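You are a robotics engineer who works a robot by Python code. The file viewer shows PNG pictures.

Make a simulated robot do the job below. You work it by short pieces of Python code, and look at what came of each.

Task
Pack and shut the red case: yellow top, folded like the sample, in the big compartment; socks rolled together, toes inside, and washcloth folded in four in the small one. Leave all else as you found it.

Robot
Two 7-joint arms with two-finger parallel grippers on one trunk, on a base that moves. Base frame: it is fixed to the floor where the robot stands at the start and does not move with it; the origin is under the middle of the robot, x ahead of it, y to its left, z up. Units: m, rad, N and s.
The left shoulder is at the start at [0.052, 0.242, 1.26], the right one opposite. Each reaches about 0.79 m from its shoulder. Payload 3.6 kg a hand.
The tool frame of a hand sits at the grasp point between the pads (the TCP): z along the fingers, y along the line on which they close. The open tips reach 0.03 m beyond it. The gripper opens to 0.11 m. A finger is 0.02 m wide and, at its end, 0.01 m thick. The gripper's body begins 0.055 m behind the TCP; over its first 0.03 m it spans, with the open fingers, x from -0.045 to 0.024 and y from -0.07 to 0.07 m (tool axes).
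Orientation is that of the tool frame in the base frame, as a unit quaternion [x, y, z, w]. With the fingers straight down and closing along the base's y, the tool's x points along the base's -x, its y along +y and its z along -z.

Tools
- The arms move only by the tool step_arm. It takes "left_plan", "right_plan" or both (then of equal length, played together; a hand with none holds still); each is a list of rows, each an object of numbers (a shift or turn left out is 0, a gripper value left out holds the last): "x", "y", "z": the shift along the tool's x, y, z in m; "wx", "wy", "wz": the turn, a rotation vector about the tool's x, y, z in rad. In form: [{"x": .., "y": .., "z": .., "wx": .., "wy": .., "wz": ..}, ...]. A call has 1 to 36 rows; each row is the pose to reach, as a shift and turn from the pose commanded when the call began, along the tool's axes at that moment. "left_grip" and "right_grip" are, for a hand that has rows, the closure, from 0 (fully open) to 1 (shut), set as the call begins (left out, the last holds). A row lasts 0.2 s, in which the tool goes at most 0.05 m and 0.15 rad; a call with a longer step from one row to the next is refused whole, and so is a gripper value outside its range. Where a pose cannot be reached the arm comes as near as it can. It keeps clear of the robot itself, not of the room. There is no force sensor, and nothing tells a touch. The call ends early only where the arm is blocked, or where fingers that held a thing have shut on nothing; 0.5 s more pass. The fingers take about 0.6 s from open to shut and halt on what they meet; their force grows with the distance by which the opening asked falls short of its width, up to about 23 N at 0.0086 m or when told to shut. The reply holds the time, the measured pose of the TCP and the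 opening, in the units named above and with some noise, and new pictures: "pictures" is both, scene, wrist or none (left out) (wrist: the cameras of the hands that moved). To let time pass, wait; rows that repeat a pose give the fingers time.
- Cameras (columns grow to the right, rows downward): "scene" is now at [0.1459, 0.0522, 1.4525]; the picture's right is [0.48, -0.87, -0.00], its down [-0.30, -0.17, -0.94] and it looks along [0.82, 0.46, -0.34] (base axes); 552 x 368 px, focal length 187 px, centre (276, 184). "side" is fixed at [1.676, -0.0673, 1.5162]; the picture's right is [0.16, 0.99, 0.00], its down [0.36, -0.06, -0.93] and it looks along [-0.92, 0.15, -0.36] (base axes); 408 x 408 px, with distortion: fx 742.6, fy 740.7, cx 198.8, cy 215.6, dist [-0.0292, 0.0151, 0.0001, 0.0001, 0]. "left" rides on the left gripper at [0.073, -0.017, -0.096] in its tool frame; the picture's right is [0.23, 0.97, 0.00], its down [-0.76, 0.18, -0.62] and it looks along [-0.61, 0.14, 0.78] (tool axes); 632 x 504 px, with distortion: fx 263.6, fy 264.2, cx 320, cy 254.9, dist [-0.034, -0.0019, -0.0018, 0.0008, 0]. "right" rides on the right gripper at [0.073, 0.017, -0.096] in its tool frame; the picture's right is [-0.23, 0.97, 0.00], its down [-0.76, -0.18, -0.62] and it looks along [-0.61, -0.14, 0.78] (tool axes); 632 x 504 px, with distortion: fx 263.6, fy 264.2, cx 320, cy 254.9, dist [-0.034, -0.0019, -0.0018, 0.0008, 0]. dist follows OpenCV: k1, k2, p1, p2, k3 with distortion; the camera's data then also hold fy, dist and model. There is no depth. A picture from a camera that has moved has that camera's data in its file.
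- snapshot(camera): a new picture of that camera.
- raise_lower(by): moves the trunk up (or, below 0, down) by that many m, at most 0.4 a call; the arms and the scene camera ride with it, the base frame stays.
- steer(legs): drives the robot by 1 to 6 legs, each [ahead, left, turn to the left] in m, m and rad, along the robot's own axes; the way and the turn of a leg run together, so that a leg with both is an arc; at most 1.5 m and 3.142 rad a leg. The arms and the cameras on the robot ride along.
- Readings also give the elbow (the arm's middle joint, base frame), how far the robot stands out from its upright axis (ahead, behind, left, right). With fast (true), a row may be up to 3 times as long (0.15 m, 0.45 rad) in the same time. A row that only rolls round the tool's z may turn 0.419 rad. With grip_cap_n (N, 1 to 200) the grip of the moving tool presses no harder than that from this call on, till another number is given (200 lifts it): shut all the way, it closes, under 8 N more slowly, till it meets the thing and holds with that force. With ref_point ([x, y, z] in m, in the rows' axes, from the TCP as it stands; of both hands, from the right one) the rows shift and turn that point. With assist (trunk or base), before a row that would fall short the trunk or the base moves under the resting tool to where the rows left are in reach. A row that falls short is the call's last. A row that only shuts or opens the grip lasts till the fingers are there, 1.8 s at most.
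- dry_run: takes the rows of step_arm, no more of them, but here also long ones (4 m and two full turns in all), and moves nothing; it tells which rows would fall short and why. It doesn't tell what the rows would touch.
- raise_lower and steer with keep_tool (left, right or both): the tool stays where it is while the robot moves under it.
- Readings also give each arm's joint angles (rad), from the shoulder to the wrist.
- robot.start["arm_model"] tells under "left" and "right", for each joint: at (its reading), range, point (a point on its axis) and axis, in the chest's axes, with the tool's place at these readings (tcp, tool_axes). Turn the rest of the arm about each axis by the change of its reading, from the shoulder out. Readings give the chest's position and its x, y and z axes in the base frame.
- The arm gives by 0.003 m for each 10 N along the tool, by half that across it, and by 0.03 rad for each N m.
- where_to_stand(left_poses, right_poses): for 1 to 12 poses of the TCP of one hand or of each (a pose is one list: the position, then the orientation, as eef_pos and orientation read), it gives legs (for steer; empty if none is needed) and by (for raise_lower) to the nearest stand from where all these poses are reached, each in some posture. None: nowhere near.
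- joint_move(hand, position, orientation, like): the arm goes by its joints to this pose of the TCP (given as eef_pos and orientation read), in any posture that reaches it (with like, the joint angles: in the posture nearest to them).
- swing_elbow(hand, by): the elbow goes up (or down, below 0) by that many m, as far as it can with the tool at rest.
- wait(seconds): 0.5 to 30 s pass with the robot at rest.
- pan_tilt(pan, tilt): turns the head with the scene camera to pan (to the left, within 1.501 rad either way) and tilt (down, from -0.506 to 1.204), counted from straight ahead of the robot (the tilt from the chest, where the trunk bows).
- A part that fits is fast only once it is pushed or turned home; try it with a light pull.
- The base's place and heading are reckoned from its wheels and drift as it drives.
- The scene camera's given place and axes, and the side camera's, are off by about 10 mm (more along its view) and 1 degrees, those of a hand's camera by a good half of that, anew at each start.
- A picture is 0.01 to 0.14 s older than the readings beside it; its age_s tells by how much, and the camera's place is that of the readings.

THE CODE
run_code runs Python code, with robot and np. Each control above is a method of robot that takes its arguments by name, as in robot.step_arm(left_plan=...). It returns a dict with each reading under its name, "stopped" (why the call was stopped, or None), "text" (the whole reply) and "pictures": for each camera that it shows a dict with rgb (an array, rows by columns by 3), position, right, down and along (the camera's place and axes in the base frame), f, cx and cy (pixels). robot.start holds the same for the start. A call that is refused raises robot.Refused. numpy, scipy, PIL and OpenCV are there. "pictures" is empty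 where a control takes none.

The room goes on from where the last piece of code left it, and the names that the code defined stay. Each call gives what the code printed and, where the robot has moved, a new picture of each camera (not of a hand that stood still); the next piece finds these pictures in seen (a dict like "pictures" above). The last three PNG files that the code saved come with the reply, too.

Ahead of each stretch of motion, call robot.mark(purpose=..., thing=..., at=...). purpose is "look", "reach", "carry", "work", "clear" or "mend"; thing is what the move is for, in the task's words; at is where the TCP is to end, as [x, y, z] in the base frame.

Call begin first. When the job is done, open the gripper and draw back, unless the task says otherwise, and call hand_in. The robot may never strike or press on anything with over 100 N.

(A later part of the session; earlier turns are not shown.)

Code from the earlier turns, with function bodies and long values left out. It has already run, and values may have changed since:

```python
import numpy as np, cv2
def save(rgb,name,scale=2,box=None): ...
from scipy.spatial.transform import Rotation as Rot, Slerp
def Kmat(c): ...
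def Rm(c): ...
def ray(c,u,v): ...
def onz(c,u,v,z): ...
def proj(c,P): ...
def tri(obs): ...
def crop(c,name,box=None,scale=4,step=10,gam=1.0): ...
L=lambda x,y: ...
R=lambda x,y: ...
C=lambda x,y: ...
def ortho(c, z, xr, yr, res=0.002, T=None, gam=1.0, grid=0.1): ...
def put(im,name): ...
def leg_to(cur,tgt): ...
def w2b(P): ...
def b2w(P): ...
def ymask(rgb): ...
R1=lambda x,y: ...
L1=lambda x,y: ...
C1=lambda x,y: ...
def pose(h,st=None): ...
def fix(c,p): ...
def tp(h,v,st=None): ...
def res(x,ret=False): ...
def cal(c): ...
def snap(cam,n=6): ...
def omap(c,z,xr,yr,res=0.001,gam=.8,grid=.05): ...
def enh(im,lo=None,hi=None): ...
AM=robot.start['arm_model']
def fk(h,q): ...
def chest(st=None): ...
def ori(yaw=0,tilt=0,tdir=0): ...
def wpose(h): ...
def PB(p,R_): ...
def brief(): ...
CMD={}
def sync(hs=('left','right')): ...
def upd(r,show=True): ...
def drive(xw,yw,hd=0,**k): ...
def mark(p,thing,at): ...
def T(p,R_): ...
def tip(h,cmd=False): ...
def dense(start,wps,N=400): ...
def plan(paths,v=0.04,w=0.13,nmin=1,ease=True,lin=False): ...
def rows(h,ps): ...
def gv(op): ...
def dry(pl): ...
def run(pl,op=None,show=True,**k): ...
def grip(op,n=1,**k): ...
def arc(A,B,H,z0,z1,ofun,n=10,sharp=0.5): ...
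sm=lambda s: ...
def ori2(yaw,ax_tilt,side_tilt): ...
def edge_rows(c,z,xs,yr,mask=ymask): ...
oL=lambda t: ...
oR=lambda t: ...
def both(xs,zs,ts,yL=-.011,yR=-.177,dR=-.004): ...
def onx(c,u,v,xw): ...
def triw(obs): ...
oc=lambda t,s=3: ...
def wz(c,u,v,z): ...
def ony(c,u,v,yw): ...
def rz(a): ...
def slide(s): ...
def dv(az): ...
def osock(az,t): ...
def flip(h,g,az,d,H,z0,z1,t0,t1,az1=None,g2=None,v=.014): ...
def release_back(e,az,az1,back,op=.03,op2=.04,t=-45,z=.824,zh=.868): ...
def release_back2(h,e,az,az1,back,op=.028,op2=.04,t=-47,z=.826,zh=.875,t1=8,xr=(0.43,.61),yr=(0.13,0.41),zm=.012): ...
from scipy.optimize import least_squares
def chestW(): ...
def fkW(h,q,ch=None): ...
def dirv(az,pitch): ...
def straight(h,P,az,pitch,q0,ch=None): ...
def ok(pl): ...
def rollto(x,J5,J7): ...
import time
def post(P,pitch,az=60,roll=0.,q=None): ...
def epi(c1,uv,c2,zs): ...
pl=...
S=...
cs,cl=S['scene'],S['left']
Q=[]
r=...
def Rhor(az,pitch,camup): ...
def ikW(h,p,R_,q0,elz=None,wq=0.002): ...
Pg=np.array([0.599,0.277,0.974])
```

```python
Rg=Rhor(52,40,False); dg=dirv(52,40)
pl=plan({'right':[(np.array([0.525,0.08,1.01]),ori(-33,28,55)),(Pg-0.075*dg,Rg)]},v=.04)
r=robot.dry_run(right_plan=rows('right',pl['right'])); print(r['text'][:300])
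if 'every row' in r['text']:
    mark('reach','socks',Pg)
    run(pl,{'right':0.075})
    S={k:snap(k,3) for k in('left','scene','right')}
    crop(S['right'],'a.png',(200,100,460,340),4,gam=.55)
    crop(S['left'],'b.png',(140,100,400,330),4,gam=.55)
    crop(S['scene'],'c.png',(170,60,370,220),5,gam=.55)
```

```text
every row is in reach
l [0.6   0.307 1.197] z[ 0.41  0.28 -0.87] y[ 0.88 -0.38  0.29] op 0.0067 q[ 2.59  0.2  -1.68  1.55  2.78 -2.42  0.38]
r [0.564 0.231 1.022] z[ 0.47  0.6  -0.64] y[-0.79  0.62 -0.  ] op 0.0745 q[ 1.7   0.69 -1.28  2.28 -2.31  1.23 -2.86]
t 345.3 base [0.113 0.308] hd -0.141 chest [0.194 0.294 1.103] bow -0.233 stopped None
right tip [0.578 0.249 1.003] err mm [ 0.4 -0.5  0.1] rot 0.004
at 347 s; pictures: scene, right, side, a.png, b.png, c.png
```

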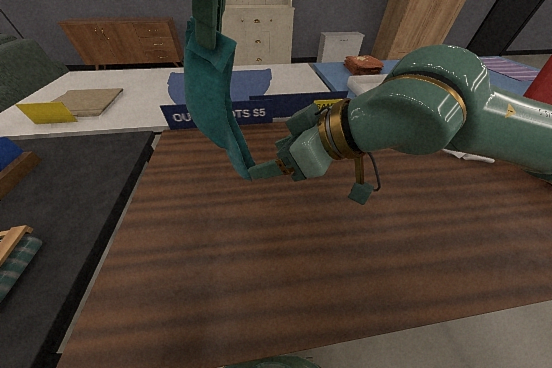

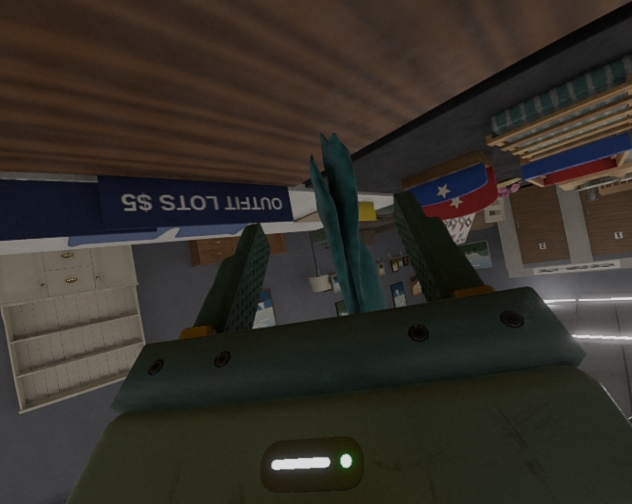

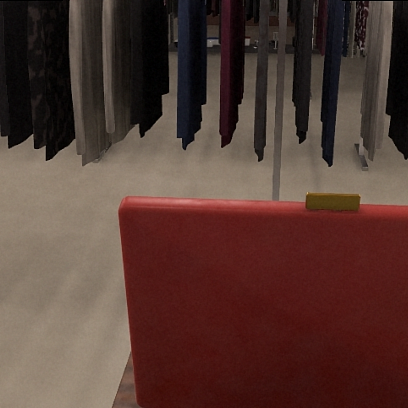

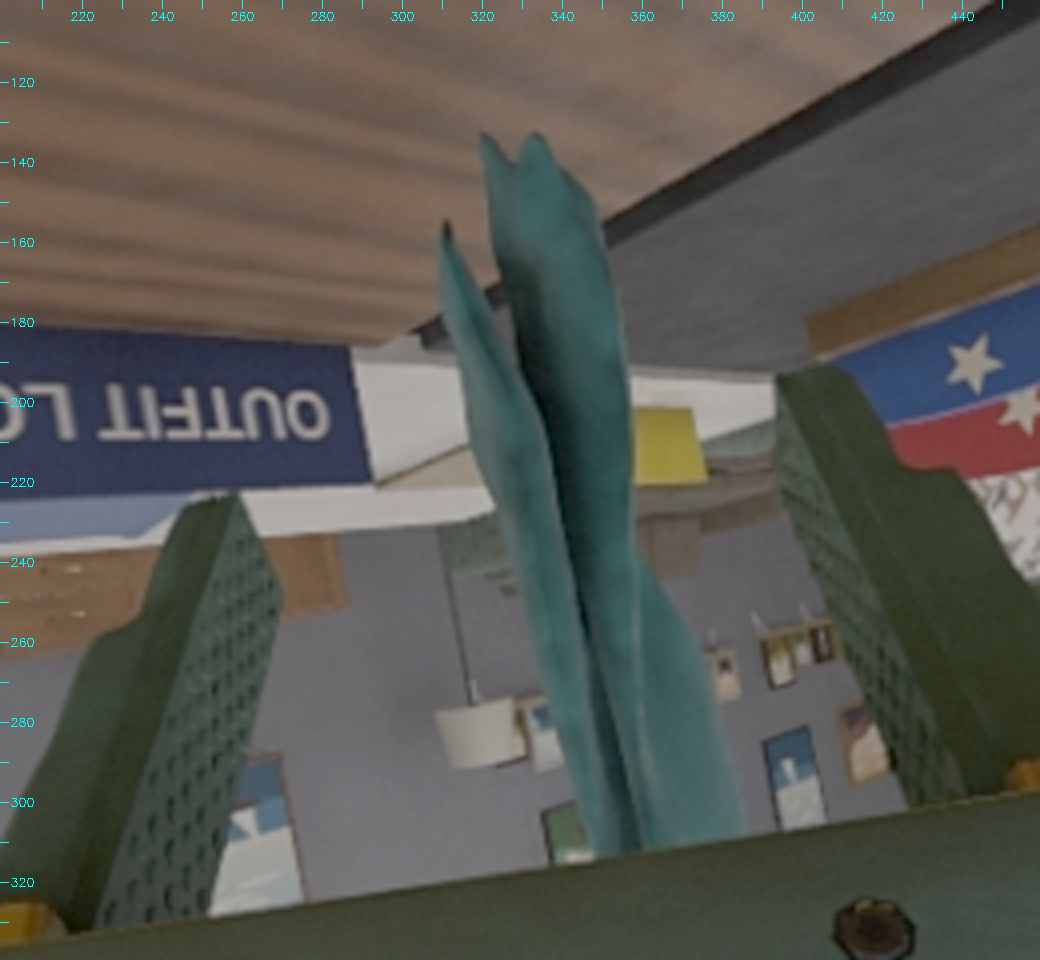

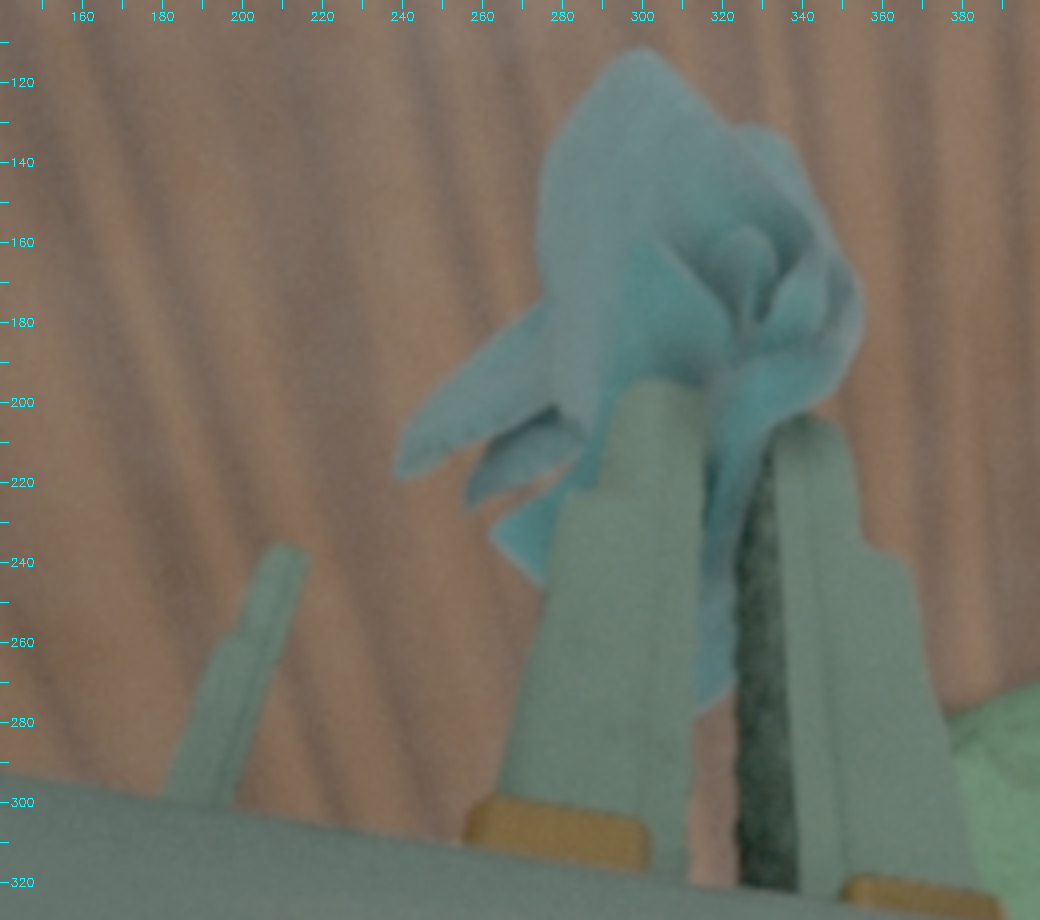

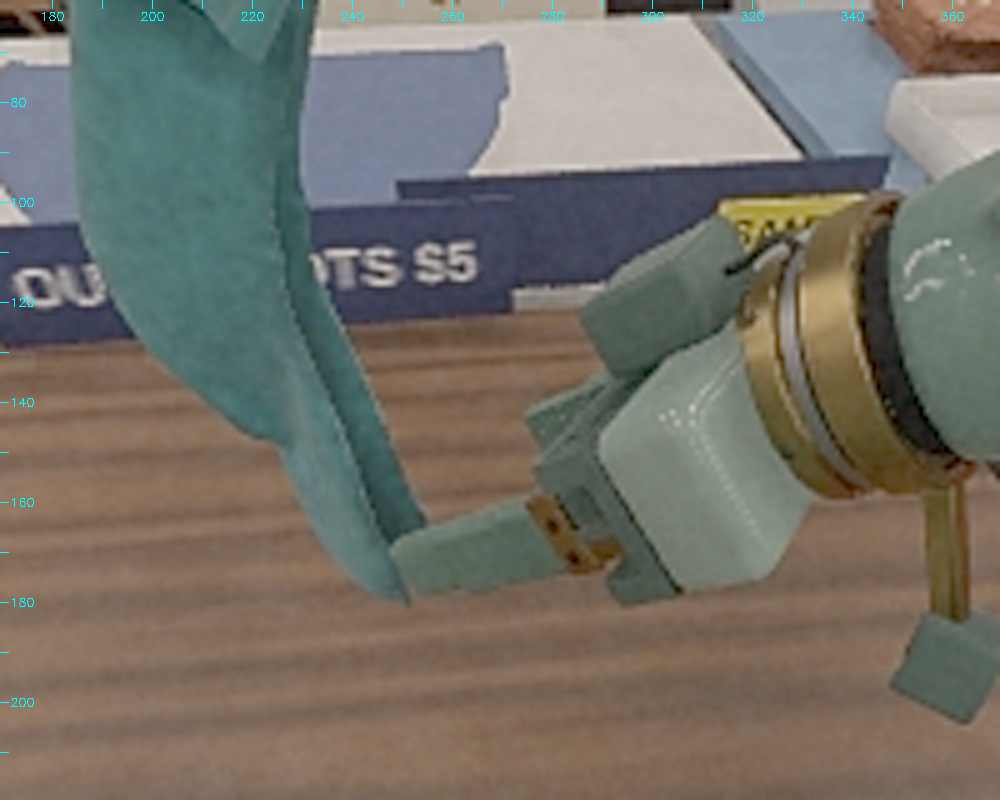

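```python
cs,cl,cr=S['scene'],S['left'],S['right']
def inG(p): return np.round(Rg.inv().apply(p-Pg)*1000)
for obs in [[(cs,251.5,181),(cl,238,219.5),(cr,320,133)],[(cs,251.5,181),(cl,238,219.5),(cr,333,133)],[(cs,243,177),(cl,242,205),(cr,333,133)],[(cs,243,177),(cl,242,205),(cr,347,146)],[(cl,257,227),(cr,311,155)]]:
    p,e=triw(obs); print(inG(p),p,np.round(e,1).tolist())
# intersect the scene outline with the plane y=+6mm (toe 1) and y=-8mm (toe 2) of the grip frame
def onplane(c,u,v,p0,n):
    a=wz(c,u,v,0.9); o=wz(c,u,v,1.1); d=a-o
    return o+d*((p0-o)@n)/(d@n)
ny=Rg.apply([0,1,0])
for nm,pts,off in [('t1 outer',[(251.5,181),(243,177),(233,164),(226,148)],.008),('t1 inner',[(246,166),(240,148),(233,132)],.003),('t2 inner',[(254,165),(248,148),(240,130)],-.006)]:
    print(nm,[inG(onplane(cs,u,v,Pg+off*ny,ny)).tolist() for u,v in pts])
# right camera: edges vs plane x
for u,v in [(320,133),(333,133),(347,146),(355,180),(358,237),(311,155),(317,200),(337,215)]:
    o=b2w(np.array(cr['position'])); a=wz(cr,u,v,o[2]+(0.02 if v>160 else -0.002)); 
```

```text
[32. 11. 20.] [0.587 0.279 0.937] [[0.8, -0.2], [4.5, 1.0], [9.8, -3.8]]
[31. 15. 17.] [0.583 0.281 0.94 ] [[-0.1, 0.1], [1.8, 0.8], [3.1, -1.3]]
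[22. 14. 37.] [0.596 0.297 0.934] [[0.7, 2.2], [3.6, 0.4], [3.9, 3.8]]
[15. 19. 29.] [0.591 0.299 0.944] [[-0.7, 0.7], [0.3, 0.9], [-1.1, 1.3]]
[21. -6. 11.] [0.601 0.269 0.951] [[-0.7, -0.3], [-1.3, 0.6]]
t1 outer [[34.0, 8.0, 27.0], [20.0, 8.0, 44.0], [-15.0, 8.0, 42.0], [-50.0, 8.0, 26.0]]
t1 inner [[0.0, 3.0, 16.0], [-37.0, 3.0, -4.0], [-67.0, 3.0, -16.0]]
t2 inner [[8.0, -6.0, 5.0], [-28.0, -6.0, -12.0], [-63.0, -6.0, -24.0]]
at 347 s; pictures: none, as the robot has not moved
```

```python
def densify(P,n=80):
    P=np.array(P,float); t=np.r_[0,np.cumsum(np.linalg.norm(np.diff(P,axis=0),axis=1))]; s=np.linspace(0,t[-1],n)
    return np.c_[np.interp(s,t,P[:,0]),np.interp(s,t,P[:,1])]
def curvetri(c1,P1,c2,P2):
    o=[]
    D=densify(P2,50)
    for u,v in P1:
        rs=[triw([(c1,u,v),(c2,*k)]) for k in D]
        er=[np.abs(np.concatenate(r[1])).sum() for r in rs]; i=int(np.argmin(er)); o.append((rs[i][0],er[i]))
    return o
for nm,P1,P2 in [('t1 inner',[(251.5,181),(249,173),(246,165),(243,156),(240,148),(236,139),(233,132),(227,118)],[(333,133),(340,142),(348,150),(353,170),(356,195),(358,237),(359,280),(361,310)]),
  ('t1 outer',[(247,179.5),(243,177),(238,171),(233,164),(229,155),(226,148)],[(320,133),(322,150),(327,172),(330,193),(336,215),(345,250)]),
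  ('t2 inner',[(257,170),(254,162),(251,154),(248,147),(244,138),(240,130)],[(311,155),(320,175),(332,198),(338,220),(343,250),(348,290),(352,312)])]:
    print(nm,[(inG(p).tolist(),round(e,1)) for p,e in curvetri(cs,P1,cr,P2)])
```

```text
t1 inner [([31.0, 13.0, 18.0], np.float64(2.1)), ([9.0, 21.0, -4.0], np.float64(0.4)), ([-7.0, 19.0, -10.0], np.float64(0.4)), ([-24.0, 17.0, -16.0], np.float64(0.6)), ([-39.0, 15.0, -21.0], np.float64(0.8)), ([-55.0, 12.0, -24.0], np.float64(0.0)), ([-67.0, 10.0, -27.0], np.float64(0.7)), ([-90.0, 8.0, -33.0], np.float64(1.3))]
t1 outer [([28.0, 4.0, 42.0], np.float64(4.8)), ([23.0, 1.0, 55.0], np.float64(0.6)), ([6.0, -0.0, 59.0], np.float64(0.4)), ([-13.0, -1.0, 57.0], np.float64(0.3)), ([-34.0, -1.0, 47.0], np.float64(0.6)), ([-49.0, 0.0, 38.0], np.float64(0.4))]
t2 inner [([19.0, -4.0, 4.0], np.float64(0.4)), ([-2.0, 4.0, -15.0], np.float64(0.6)), ([-18.0, 4.0, -23.0], np.float64(0.1)), ([-32.0, 4.0, -27.0], np.float64(0.0)), ([-49.0, 3.0, -32.0], np.float64(1.0)), ([-63.0, 1.0, -34.0], np.float64(1.0))]
at 347 s; pictures: none, as the robot has not moved
```

```python
tg=Pg+Rg.apply([-0.002,0.005,0.030]); Rg2=Rhor(46,21,False); d2=dirv(46,21)
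pl=plan({'right':[T(tg-0.035*d2+[0,0,.004],Rhor(47,25,False)),T(tg,Rg2)]},v=.02,w=.1)
r=robot.dry_run(right_plan=rows('right',pl['right'])); print(r['text'][:300])
if 'every row' in r['text']:
    mark('reach','socks',T(tg,Rg2)[0])
    run(pl,{'right':0.05})
    S={k:snap(k,3) for k in('left','scene','right')}
    crop(S['right'],'a.png',(200,100,460,340),4,gam=.55)
    crop(S['scene'],'c.png',(170,60,370,220),5,gam=.55)
```

```text
right hand would fall short: row 4, 5, 6 (row 4: joint 5 at its end (1 is at the shoulder); short by 0.005 m and 0.017 rad; another posture of the arm reaches the last pose; with assist the robot looks for a place from which the rows are in reach)
at 347 s; pictures: scene, side
```

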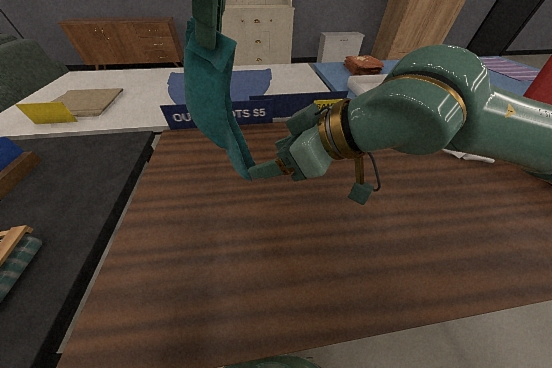

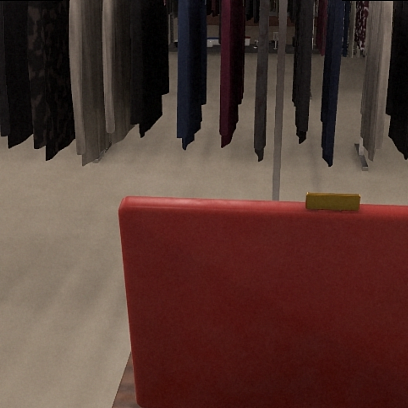

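```python
for az_ in (50,53,56,60):
    Rg2=Rhor(az_,21,False); d2=dirv(az_,21)
    pl=plan({'right':[T(tg-0.035*d2+[0,0,.004],Rhor(az_,26,False)),T(tg,Rg2)]},v=.02,w=.1)
    r=robot.dry_run(right_plan=rows('right',pl['right'])); print(az_,r['text'][:120])
    if 'every row' in r['text']: break
if 'every row' in r['text']:
    mark('reach','socks',T(tg,Rg2)[0])
    run(pl,{'right':0.055})
    S={k:snap(k,3) for k in('left','scene','right')}
    crop(S['right'],'a.png',(200,100,460,340),4,gam=.55)
    crop(S['scene'],'c.png',(170,60,370,220),5,gam=.55)
```

```text
50 every row is in reach
l [0.6   0.307 1.197] z[ 0.41  0.28 -0.87] y[ 0.88 -0.38  0.29] op 0.0067 q[ 2.6   0.2  -1.68  1.54  2.79 -2.42  0.38]
r [0.592 0.277 0.968] z[ 0.6   0.72 -0.35] y[-0.77  0.64 -0.  ] op 0.0546 q[ 1.3   0.59 -1.26  2.23 -2.86  0.94 -2.66]
t 349.1 base [0.113 0.307] hd -0.141 chest [0.195 0.294 1.102] bow -0.235 stopped None
right tip [0.61  0.299 0.957] err mm [ 0.2 -0.5  0.6] rot 0.005
at 349 s; pictures: scene, right, side, a.png, c.png
```

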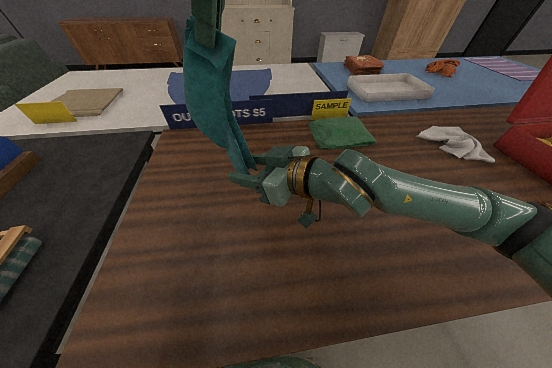

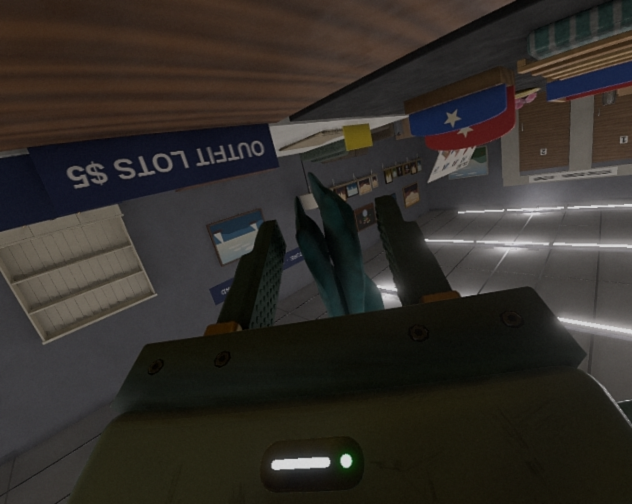

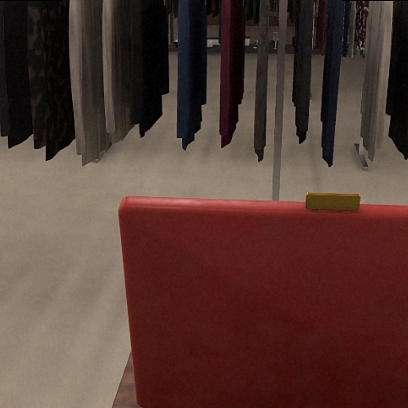

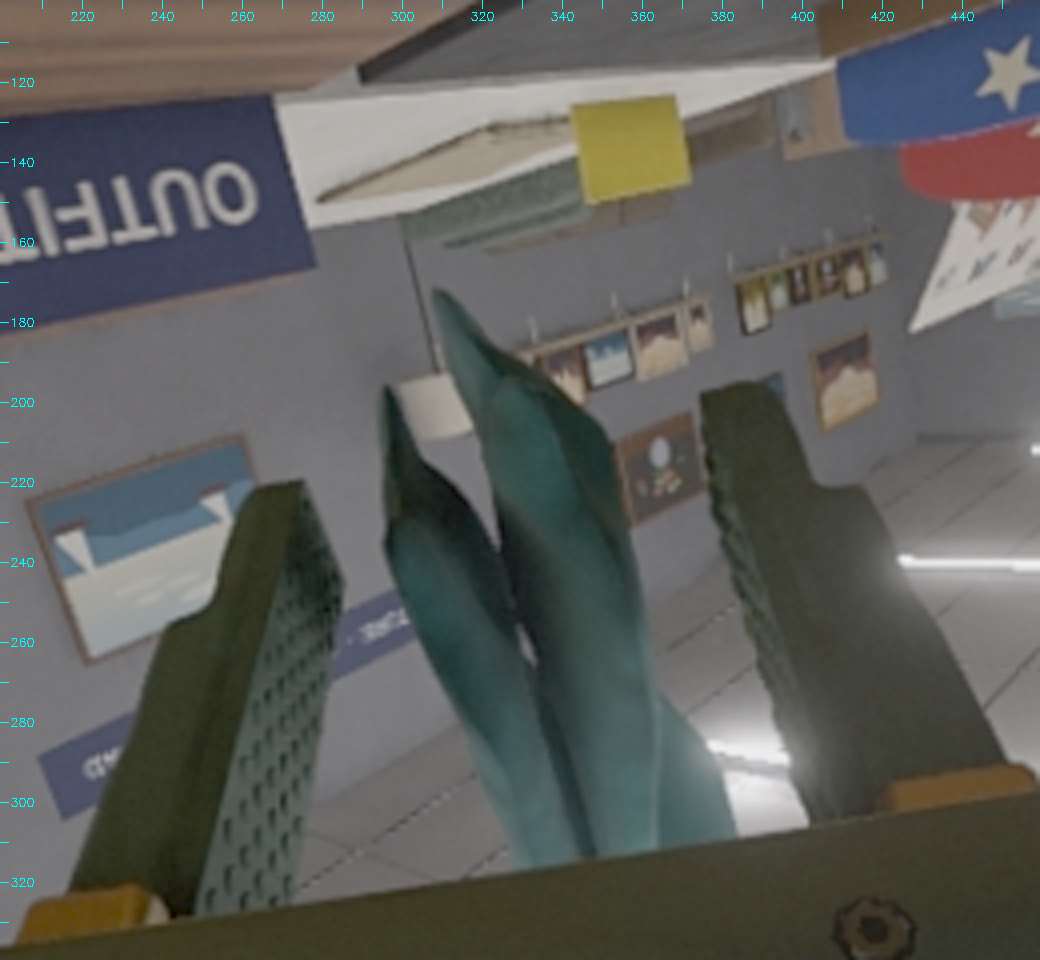

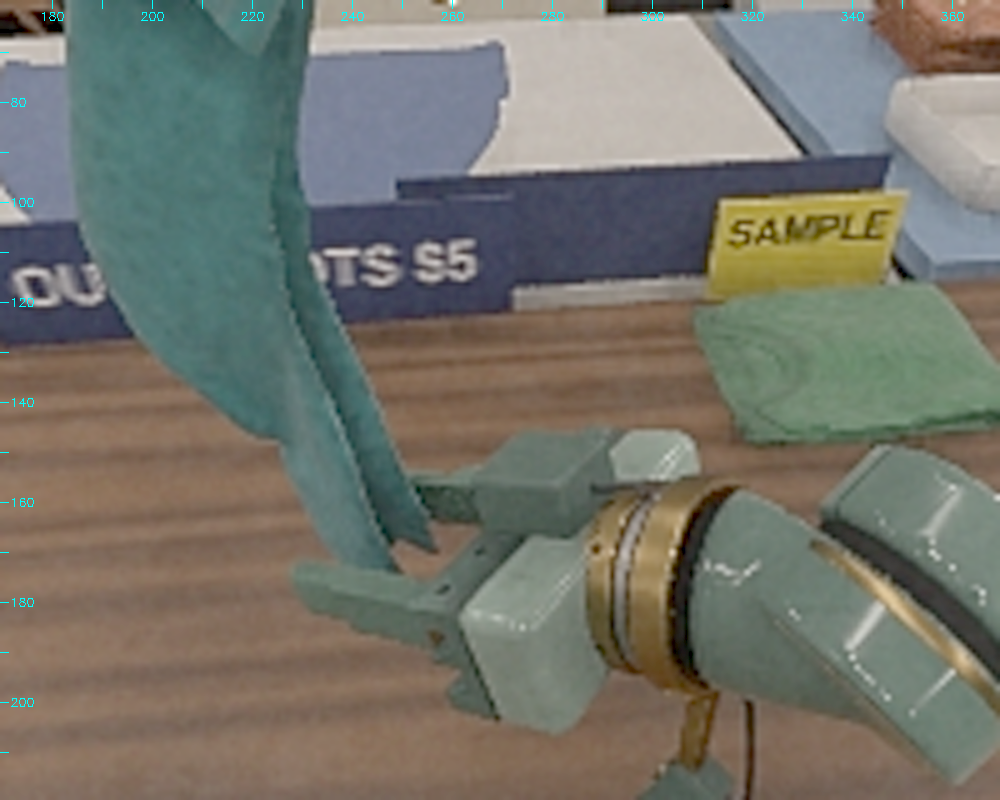

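```python
cr0=cr; cs,cl,cr=S['scene'],S['left'],S['right']
pT,RT=wpose('right')
def inT(p): return np.round(RT.inv().apply(p-pT)*1000)
for nm,obs in [('t2 in',[(cs,257,170),(cr,297,235)]),('t2 out',[(cs,249,168),(cr,296,196)]),('t2 out rr',[(cr0,311,155),(cr,296,196)]),('t2 in rr',[(cr0,311,155),(cr,297,235)]),('t1 out rr',[(cr0,320,133),(cr,308,172)]),('t1 in rr',[(cr0,333,133),(cr,326,197)]),('t1 in',[(cs,251.5,181),(cr,326,197)])]:
    p,e=triw(obs); print(nm,inT(p),np.round(e,1).tolist())
```

```text
t2 in [ 14. -11.   2.] [[-0.2, 0.2], [-0.7, 0.7]]
t2 out [ 18. -15.  32.] [[-0.9, 1.1], [-4.0, 4.0]]
t2 out rr [ 17. -13.  37.] [[0.1, -0.0], [-0.2, 0.0]]
t2 in rr [ 16. -10.  -0.] [[0.2, 0.0], [-0.3, 0.0]]
t1 out rr [31. -2. 31.] [[0.2, -0.0], [-0.4, 0.0]]
t1 in rr [27.  6.  8.] [[-0.7, 0.0], [1.1, -0.1]]
t1 in [28.  7.  8.] [[0.4, -0.5], [2.2, -2.2]]
at 349 s; pictures: none, as the robot has not moved
```

```python
p,R_=CMD['right']
mark('reach','socks',p)
run({'right':[(p+R_.apply([.003,0,-.004]),R_)]*3},{'right':0.0})
S={k:snap(k,3) for k in('left','scene','right')}
crop(S['right'],'a.png',(200,100,460,340),4,gam=.55)
crop(S['scene'],'c.png',(170,60,370,220),5,gam=.55)
crop(S['left'],'b.png',(140,100,400,330),4,gam=.55)
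```

```text
l [0.6   0.307 1.197] z[ 0.41  0.28 -0.87] y[ 0.88 -0.38  0.29] op 0.0067 q[ 2.6   0.2  -1.68  1.54  2.79 -2.42  0.38]
r [0.589 0.273 0.967] z[ 0.6   0.71 -0.35] y[-0.76  0.65 -0.  ] op 0.0040 q[ 1.29  0.6  -1.26  2.25 -2.86  0.94 -2.66]
t 349.8 base [0.113 0.308] hd -0.141 chest [0.195 0.294 1.102] bow -0.235 stopped None
right tip [0.608 0.295 0.956] err mm [ 0.6 -0.7  0.9] rot 0.006
at 350 s; pictures: scene, right, side, a.png, c.png, b.png
```

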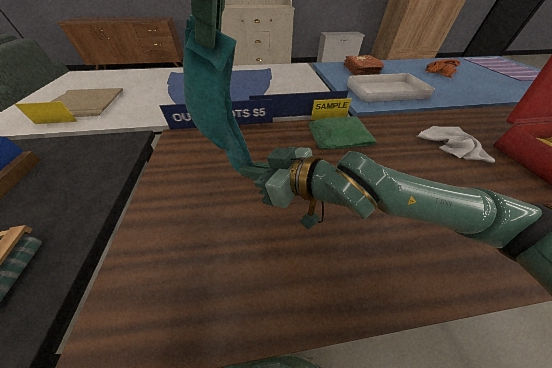

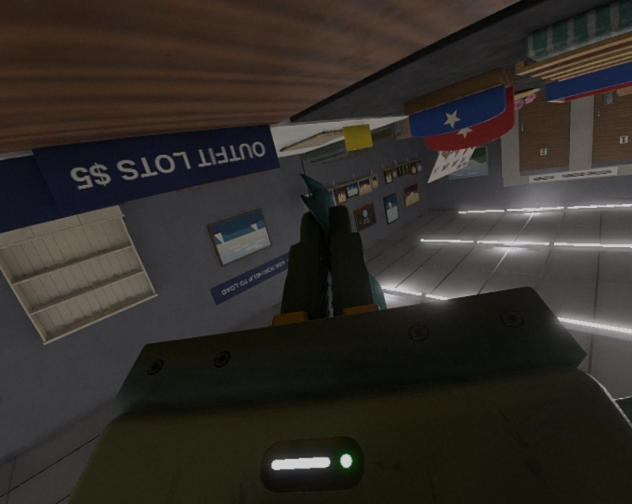

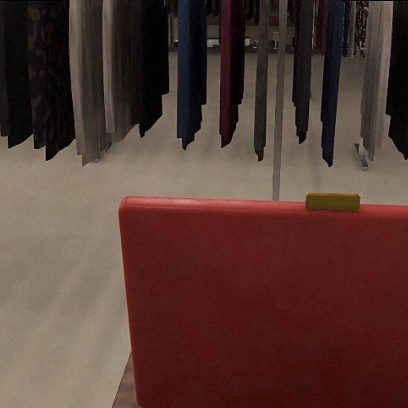

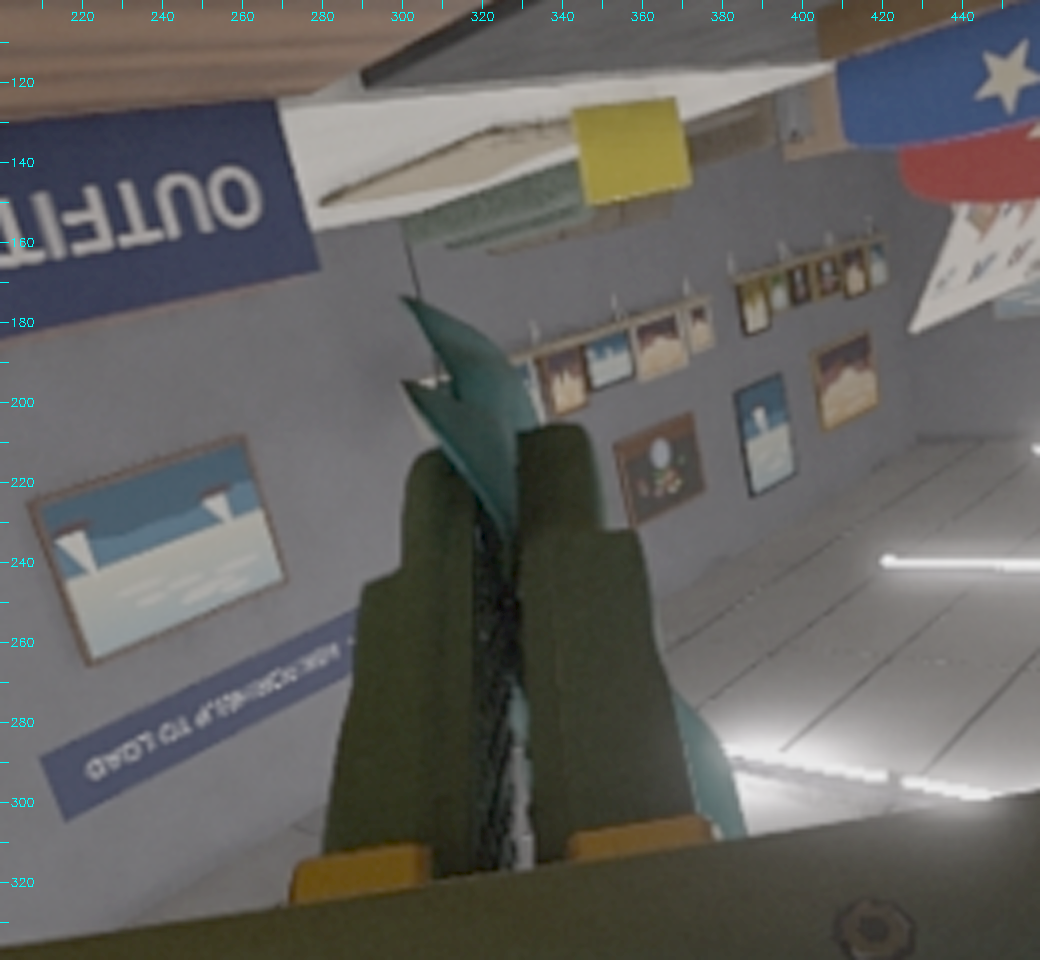

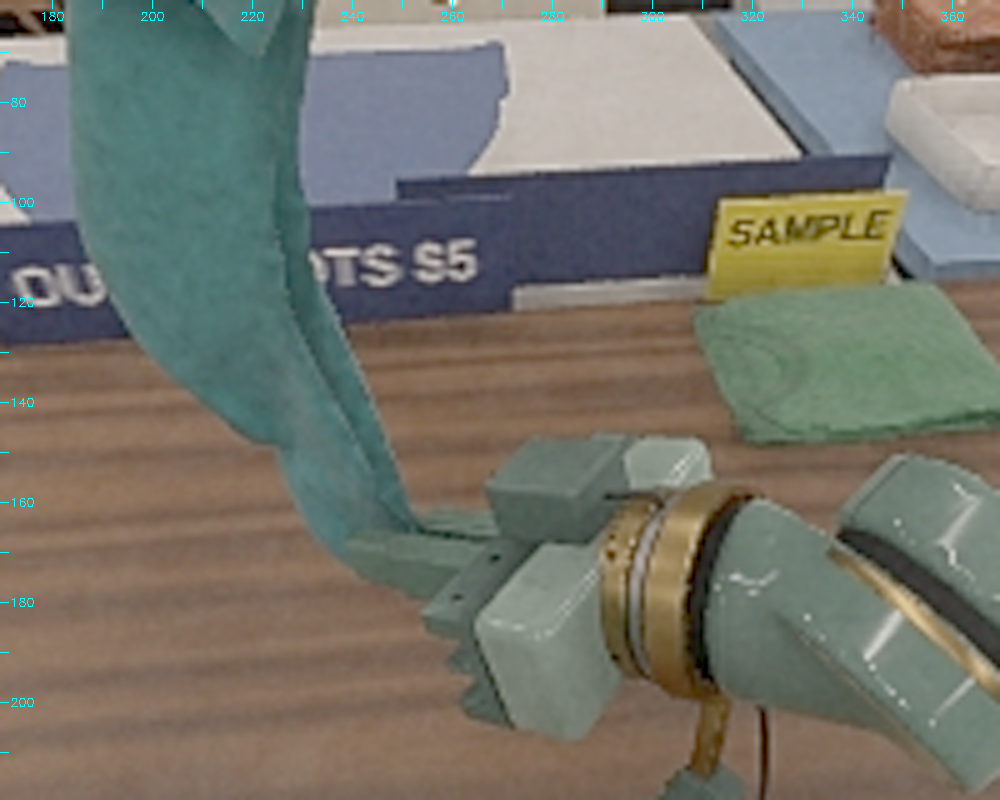

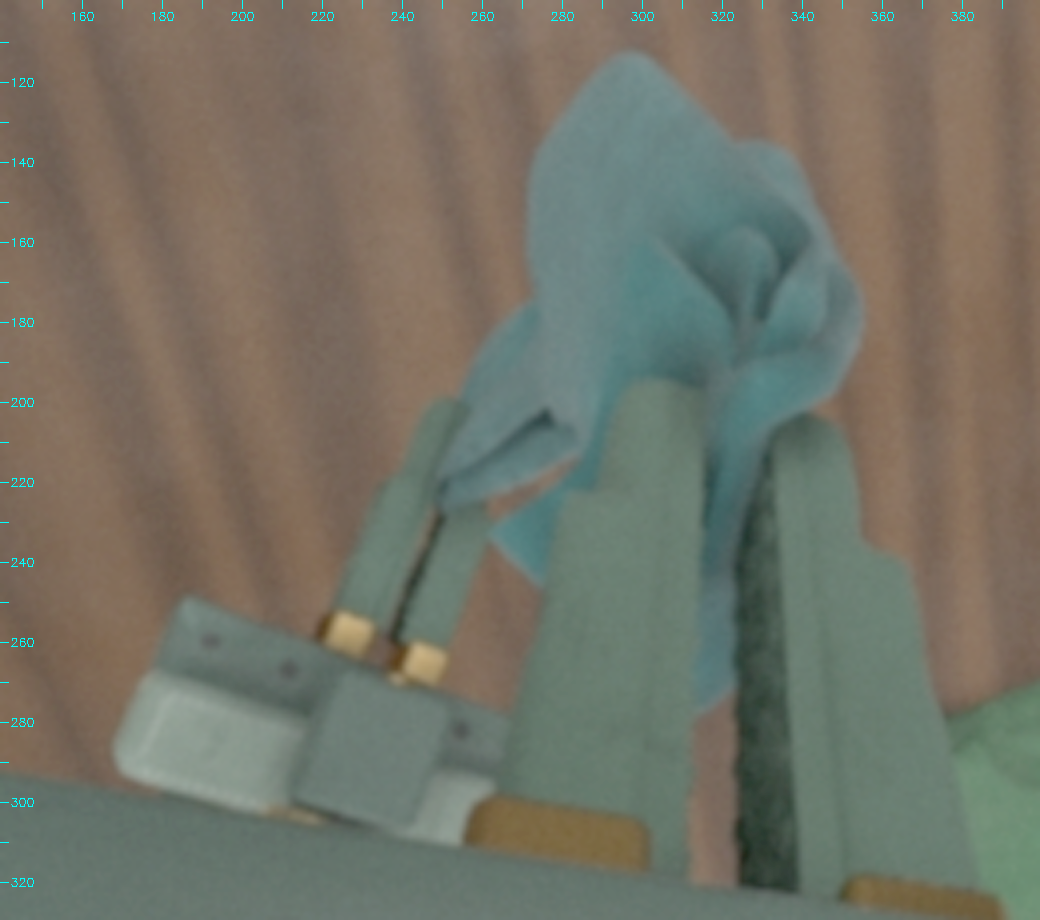

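```python
plD=plan({'right':[(np.array([0.59,0.268,0.985]),Rhor(54,19,False)),(np.array([0.59,0.26,1.015]),Rhor(58,15,False)),(np.array([0.59,0.255,1.03]),Rhor(61,13,False))],
 'left':[T([0.565,0.345,1.16],ori(-113,22,10)),T([0.51,0.39,1.08],ori(-118,14,-20)),T([0.49,0.41,0.96],ori(-120,8,-30))]},v=.025)
ok(plD)
```

```text
DRY 13 every row is in reach
at 350 s; pictures: scene, side
```

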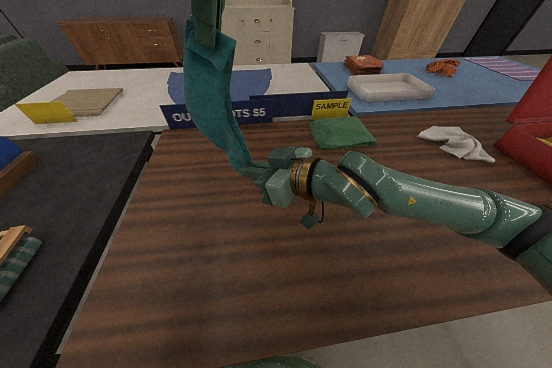

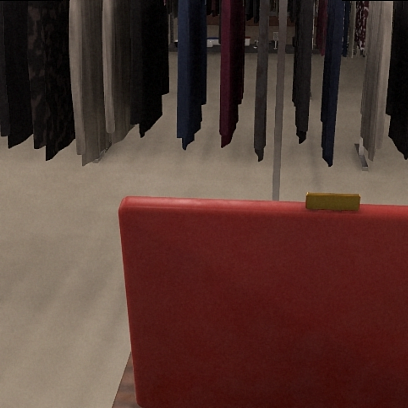

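```python
mark('work','socks',[0.59,0.255,1.03])
run(plD)
S={k:snap(k,3) for k in('left','scene','right')}
crop(S['right'],'a.png',(200,60,560,340),3,gam=.55)
crop(S['scene'],'c.png',(100,60,340,260),4,gam=.55)
crop(S['left'],'b.png',(200,60,632,330),3,gam=.55)
```

```text
l [0.486 0.413 0.989] z[ 0.12 -0.07 -0.99] y[ 0.86 -0.5   0.14] op 0.0067 q[ 2.04  0.85 -1.46  2.48  2.37 -1.92  0.3 ]
r [0.591 0.255 1.03 ] z[ 0.48  0.85 -0.23] y[-0.87  0.49 -0.  ] op 0.0040 q[ 1.51  0.75 -1.33  2.21 -2.38  0.52 -2.74]
t 353.0 base [0.113 0.308] hd -0.141 chest [0.194 0.294 1.103] bow -0.233 stopped None
right tip [0.605 0.28  1.023] err mm [ 0.7 -0.3  0.1] rot 0.011
left tip [0.49  0.411 0.96 ] err mm [-0.2  0.6 -0.5] rot 0.006
at 355 s; pictures: scene, right, left, side, a.png, c.png, b.png
```

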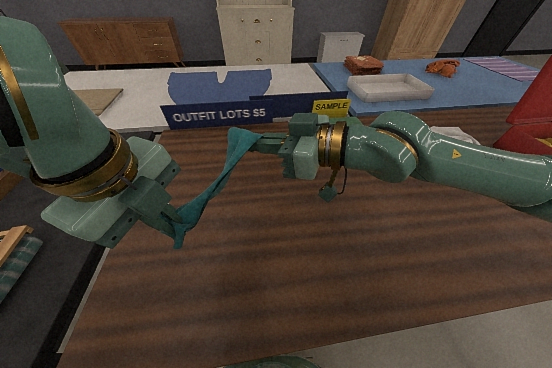

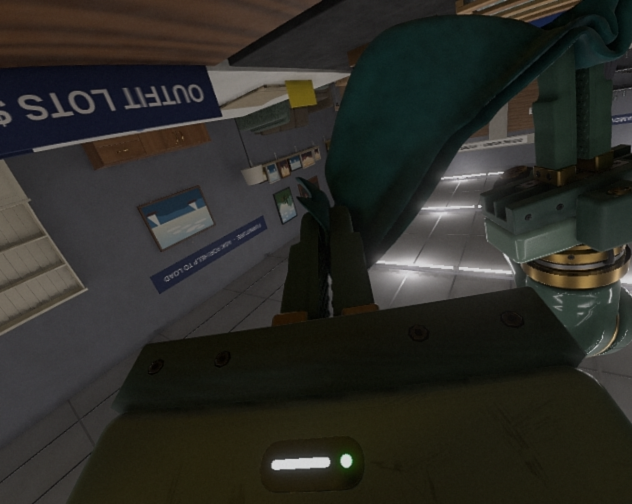

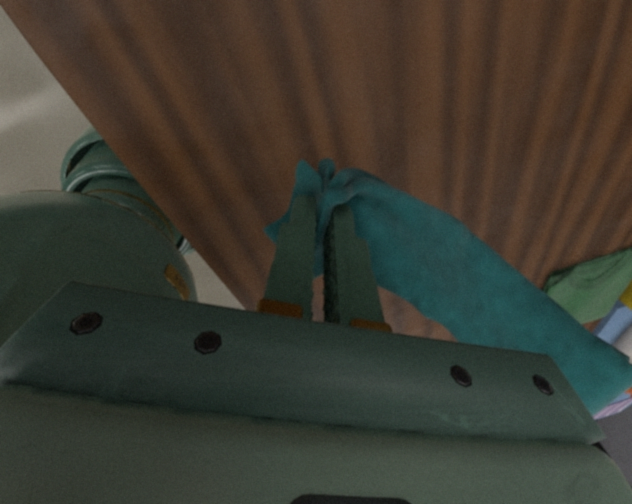

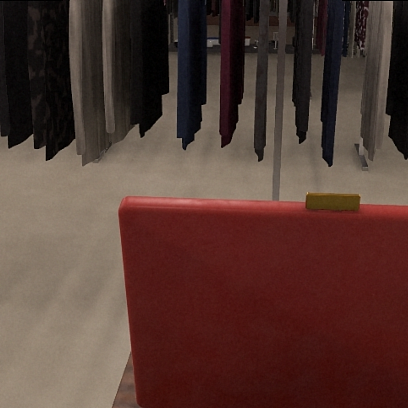

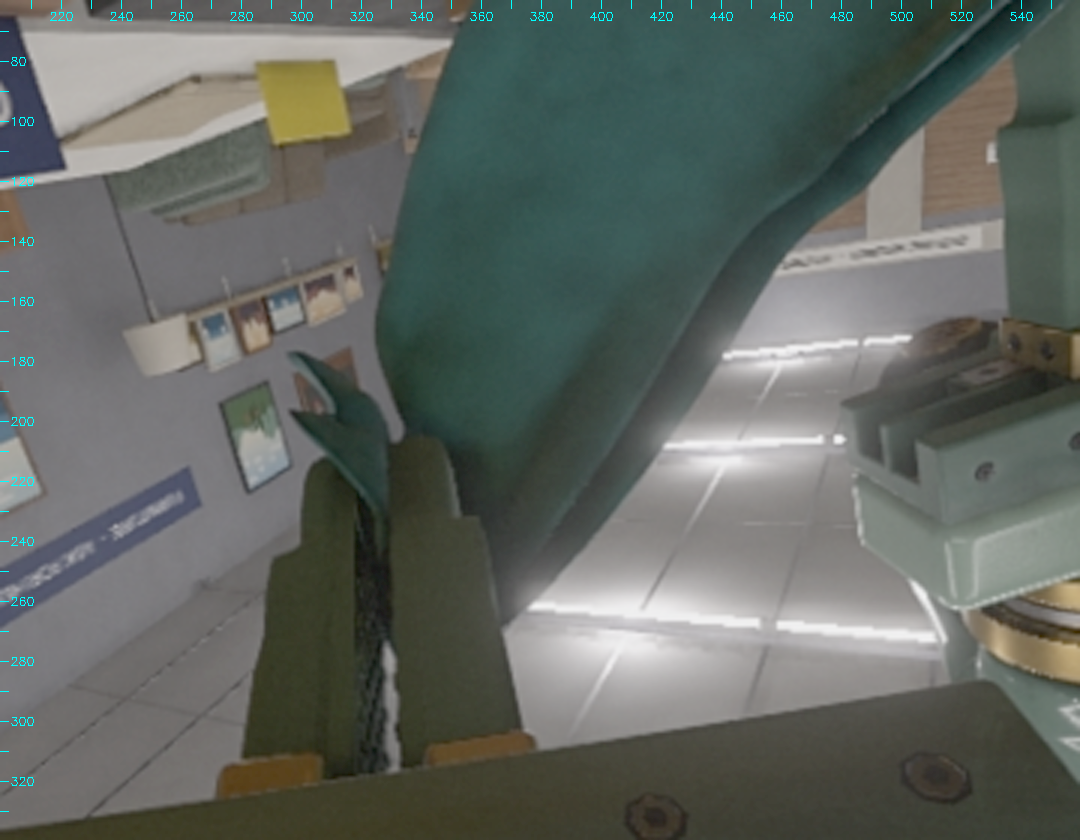

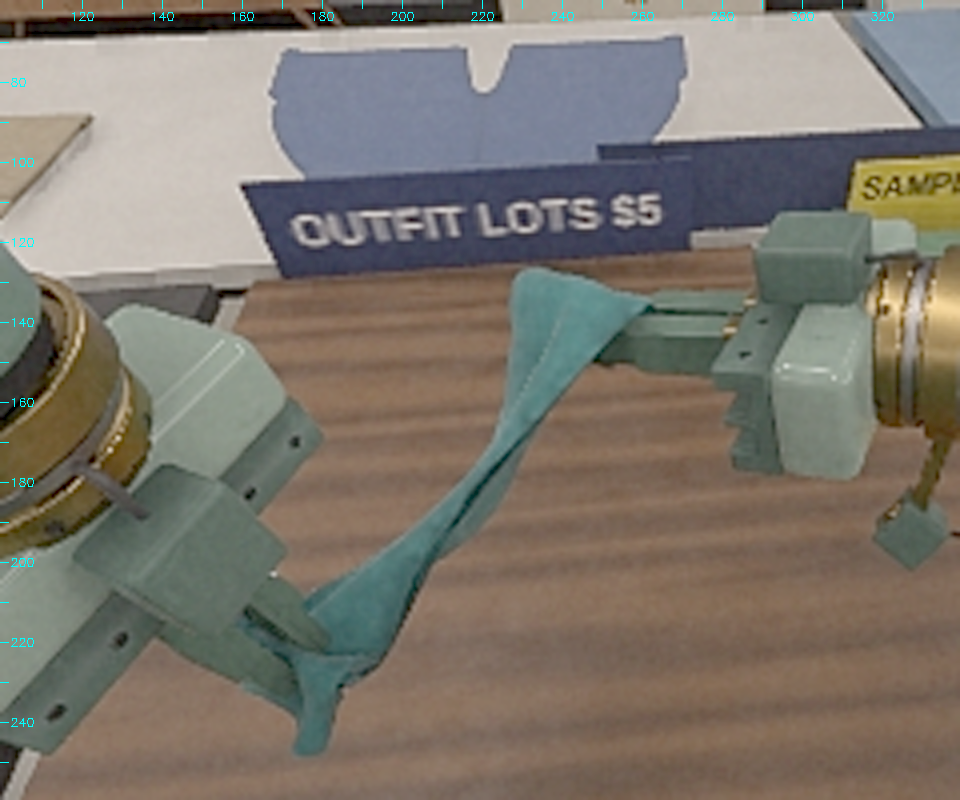

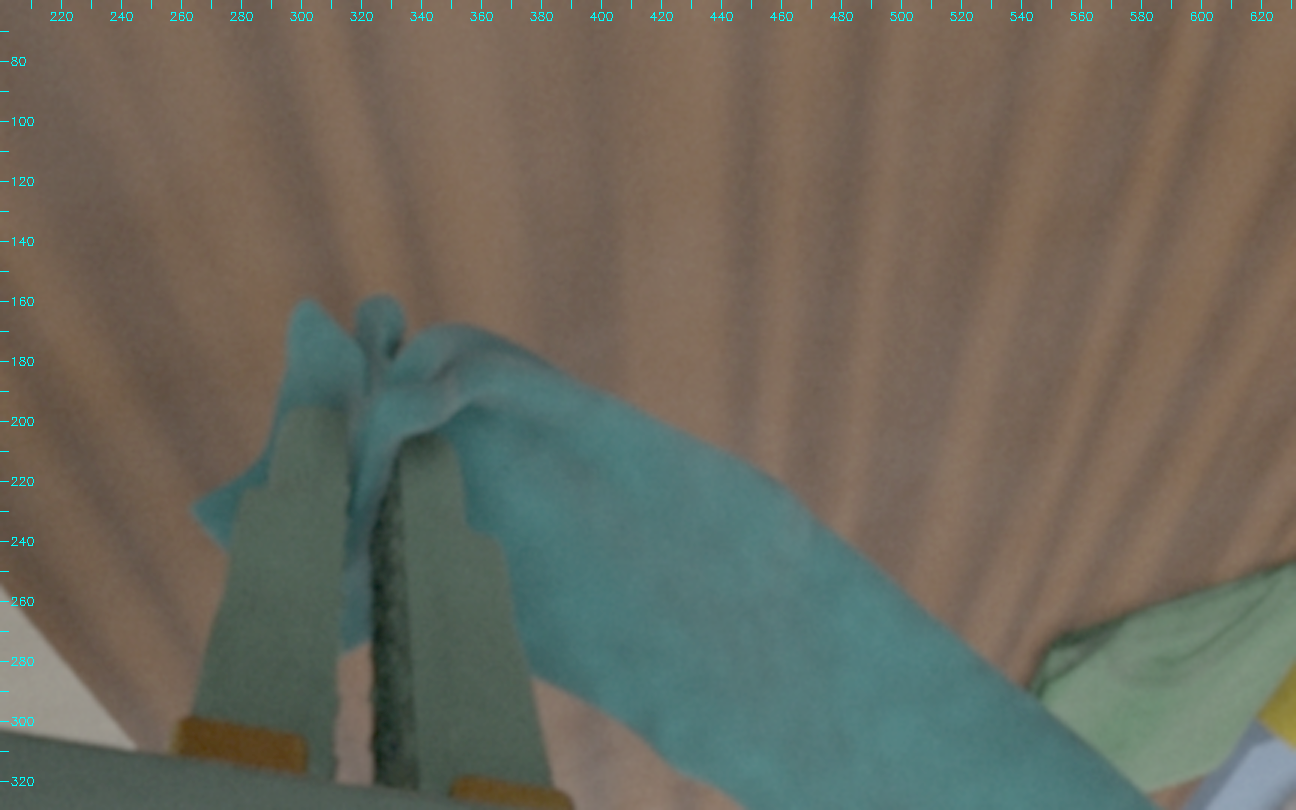

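```python
mark('clear','socks',[0.632,0.335,1.135])
pl=plan({'left':[T([0.487,0.415,0.975],ori(-120,8,-30)),T([0.51,0.42,1.05],ori(-120,6,-30)),T([0.632,0.335,1.105],ori(-119,8,241))]},v=.03)
r=robot.dry_run(left_plan=rows('left',pl['left'])); print(r['text'][:300])
grip({'left':0.05},2,show=False)
run(pl,{'left':0.075})
time.sleep(1)
S={k:snap(k,3) for k in('left','scene','right')}
crop(S['right'],'a.png',(200,0,500,340),3,gam=.55)
crop(S['scene'],'c.png',(160,60,340,260),5,gam=.55)
crop(S['left'],'b.png',(180,60,460,330),4,gam=.55)
```

```text
every row is in reach
l [0.634 0.339 1.135] z[-0.07 -0.12 -0.99] y[ 0.88 -0.48  0.  ] op 0.0756 q[ 2.23  0.46 -1.46  1.45  2.86 -2.27 -0.01]
r [0.59  0.254 1.031] z[ 0.48  0.85 -0.22] y[-0.87  0.49 -0.  ] op 0.0040 q[ 1.51  0.75 -1.33  2.21 -2.37  0.51 -2.74]
t 358.9 base [0.113 0.308] hd -0.141 chest [0.194 0.294 1.103] bow -0.234 stopped None
left tip [0.632 0.335 1.106] err mm [-0.3  0.5  0.7] rot 0.002
at 362 s; pictures: scene, left, side, a.png, c.png, b.png
```

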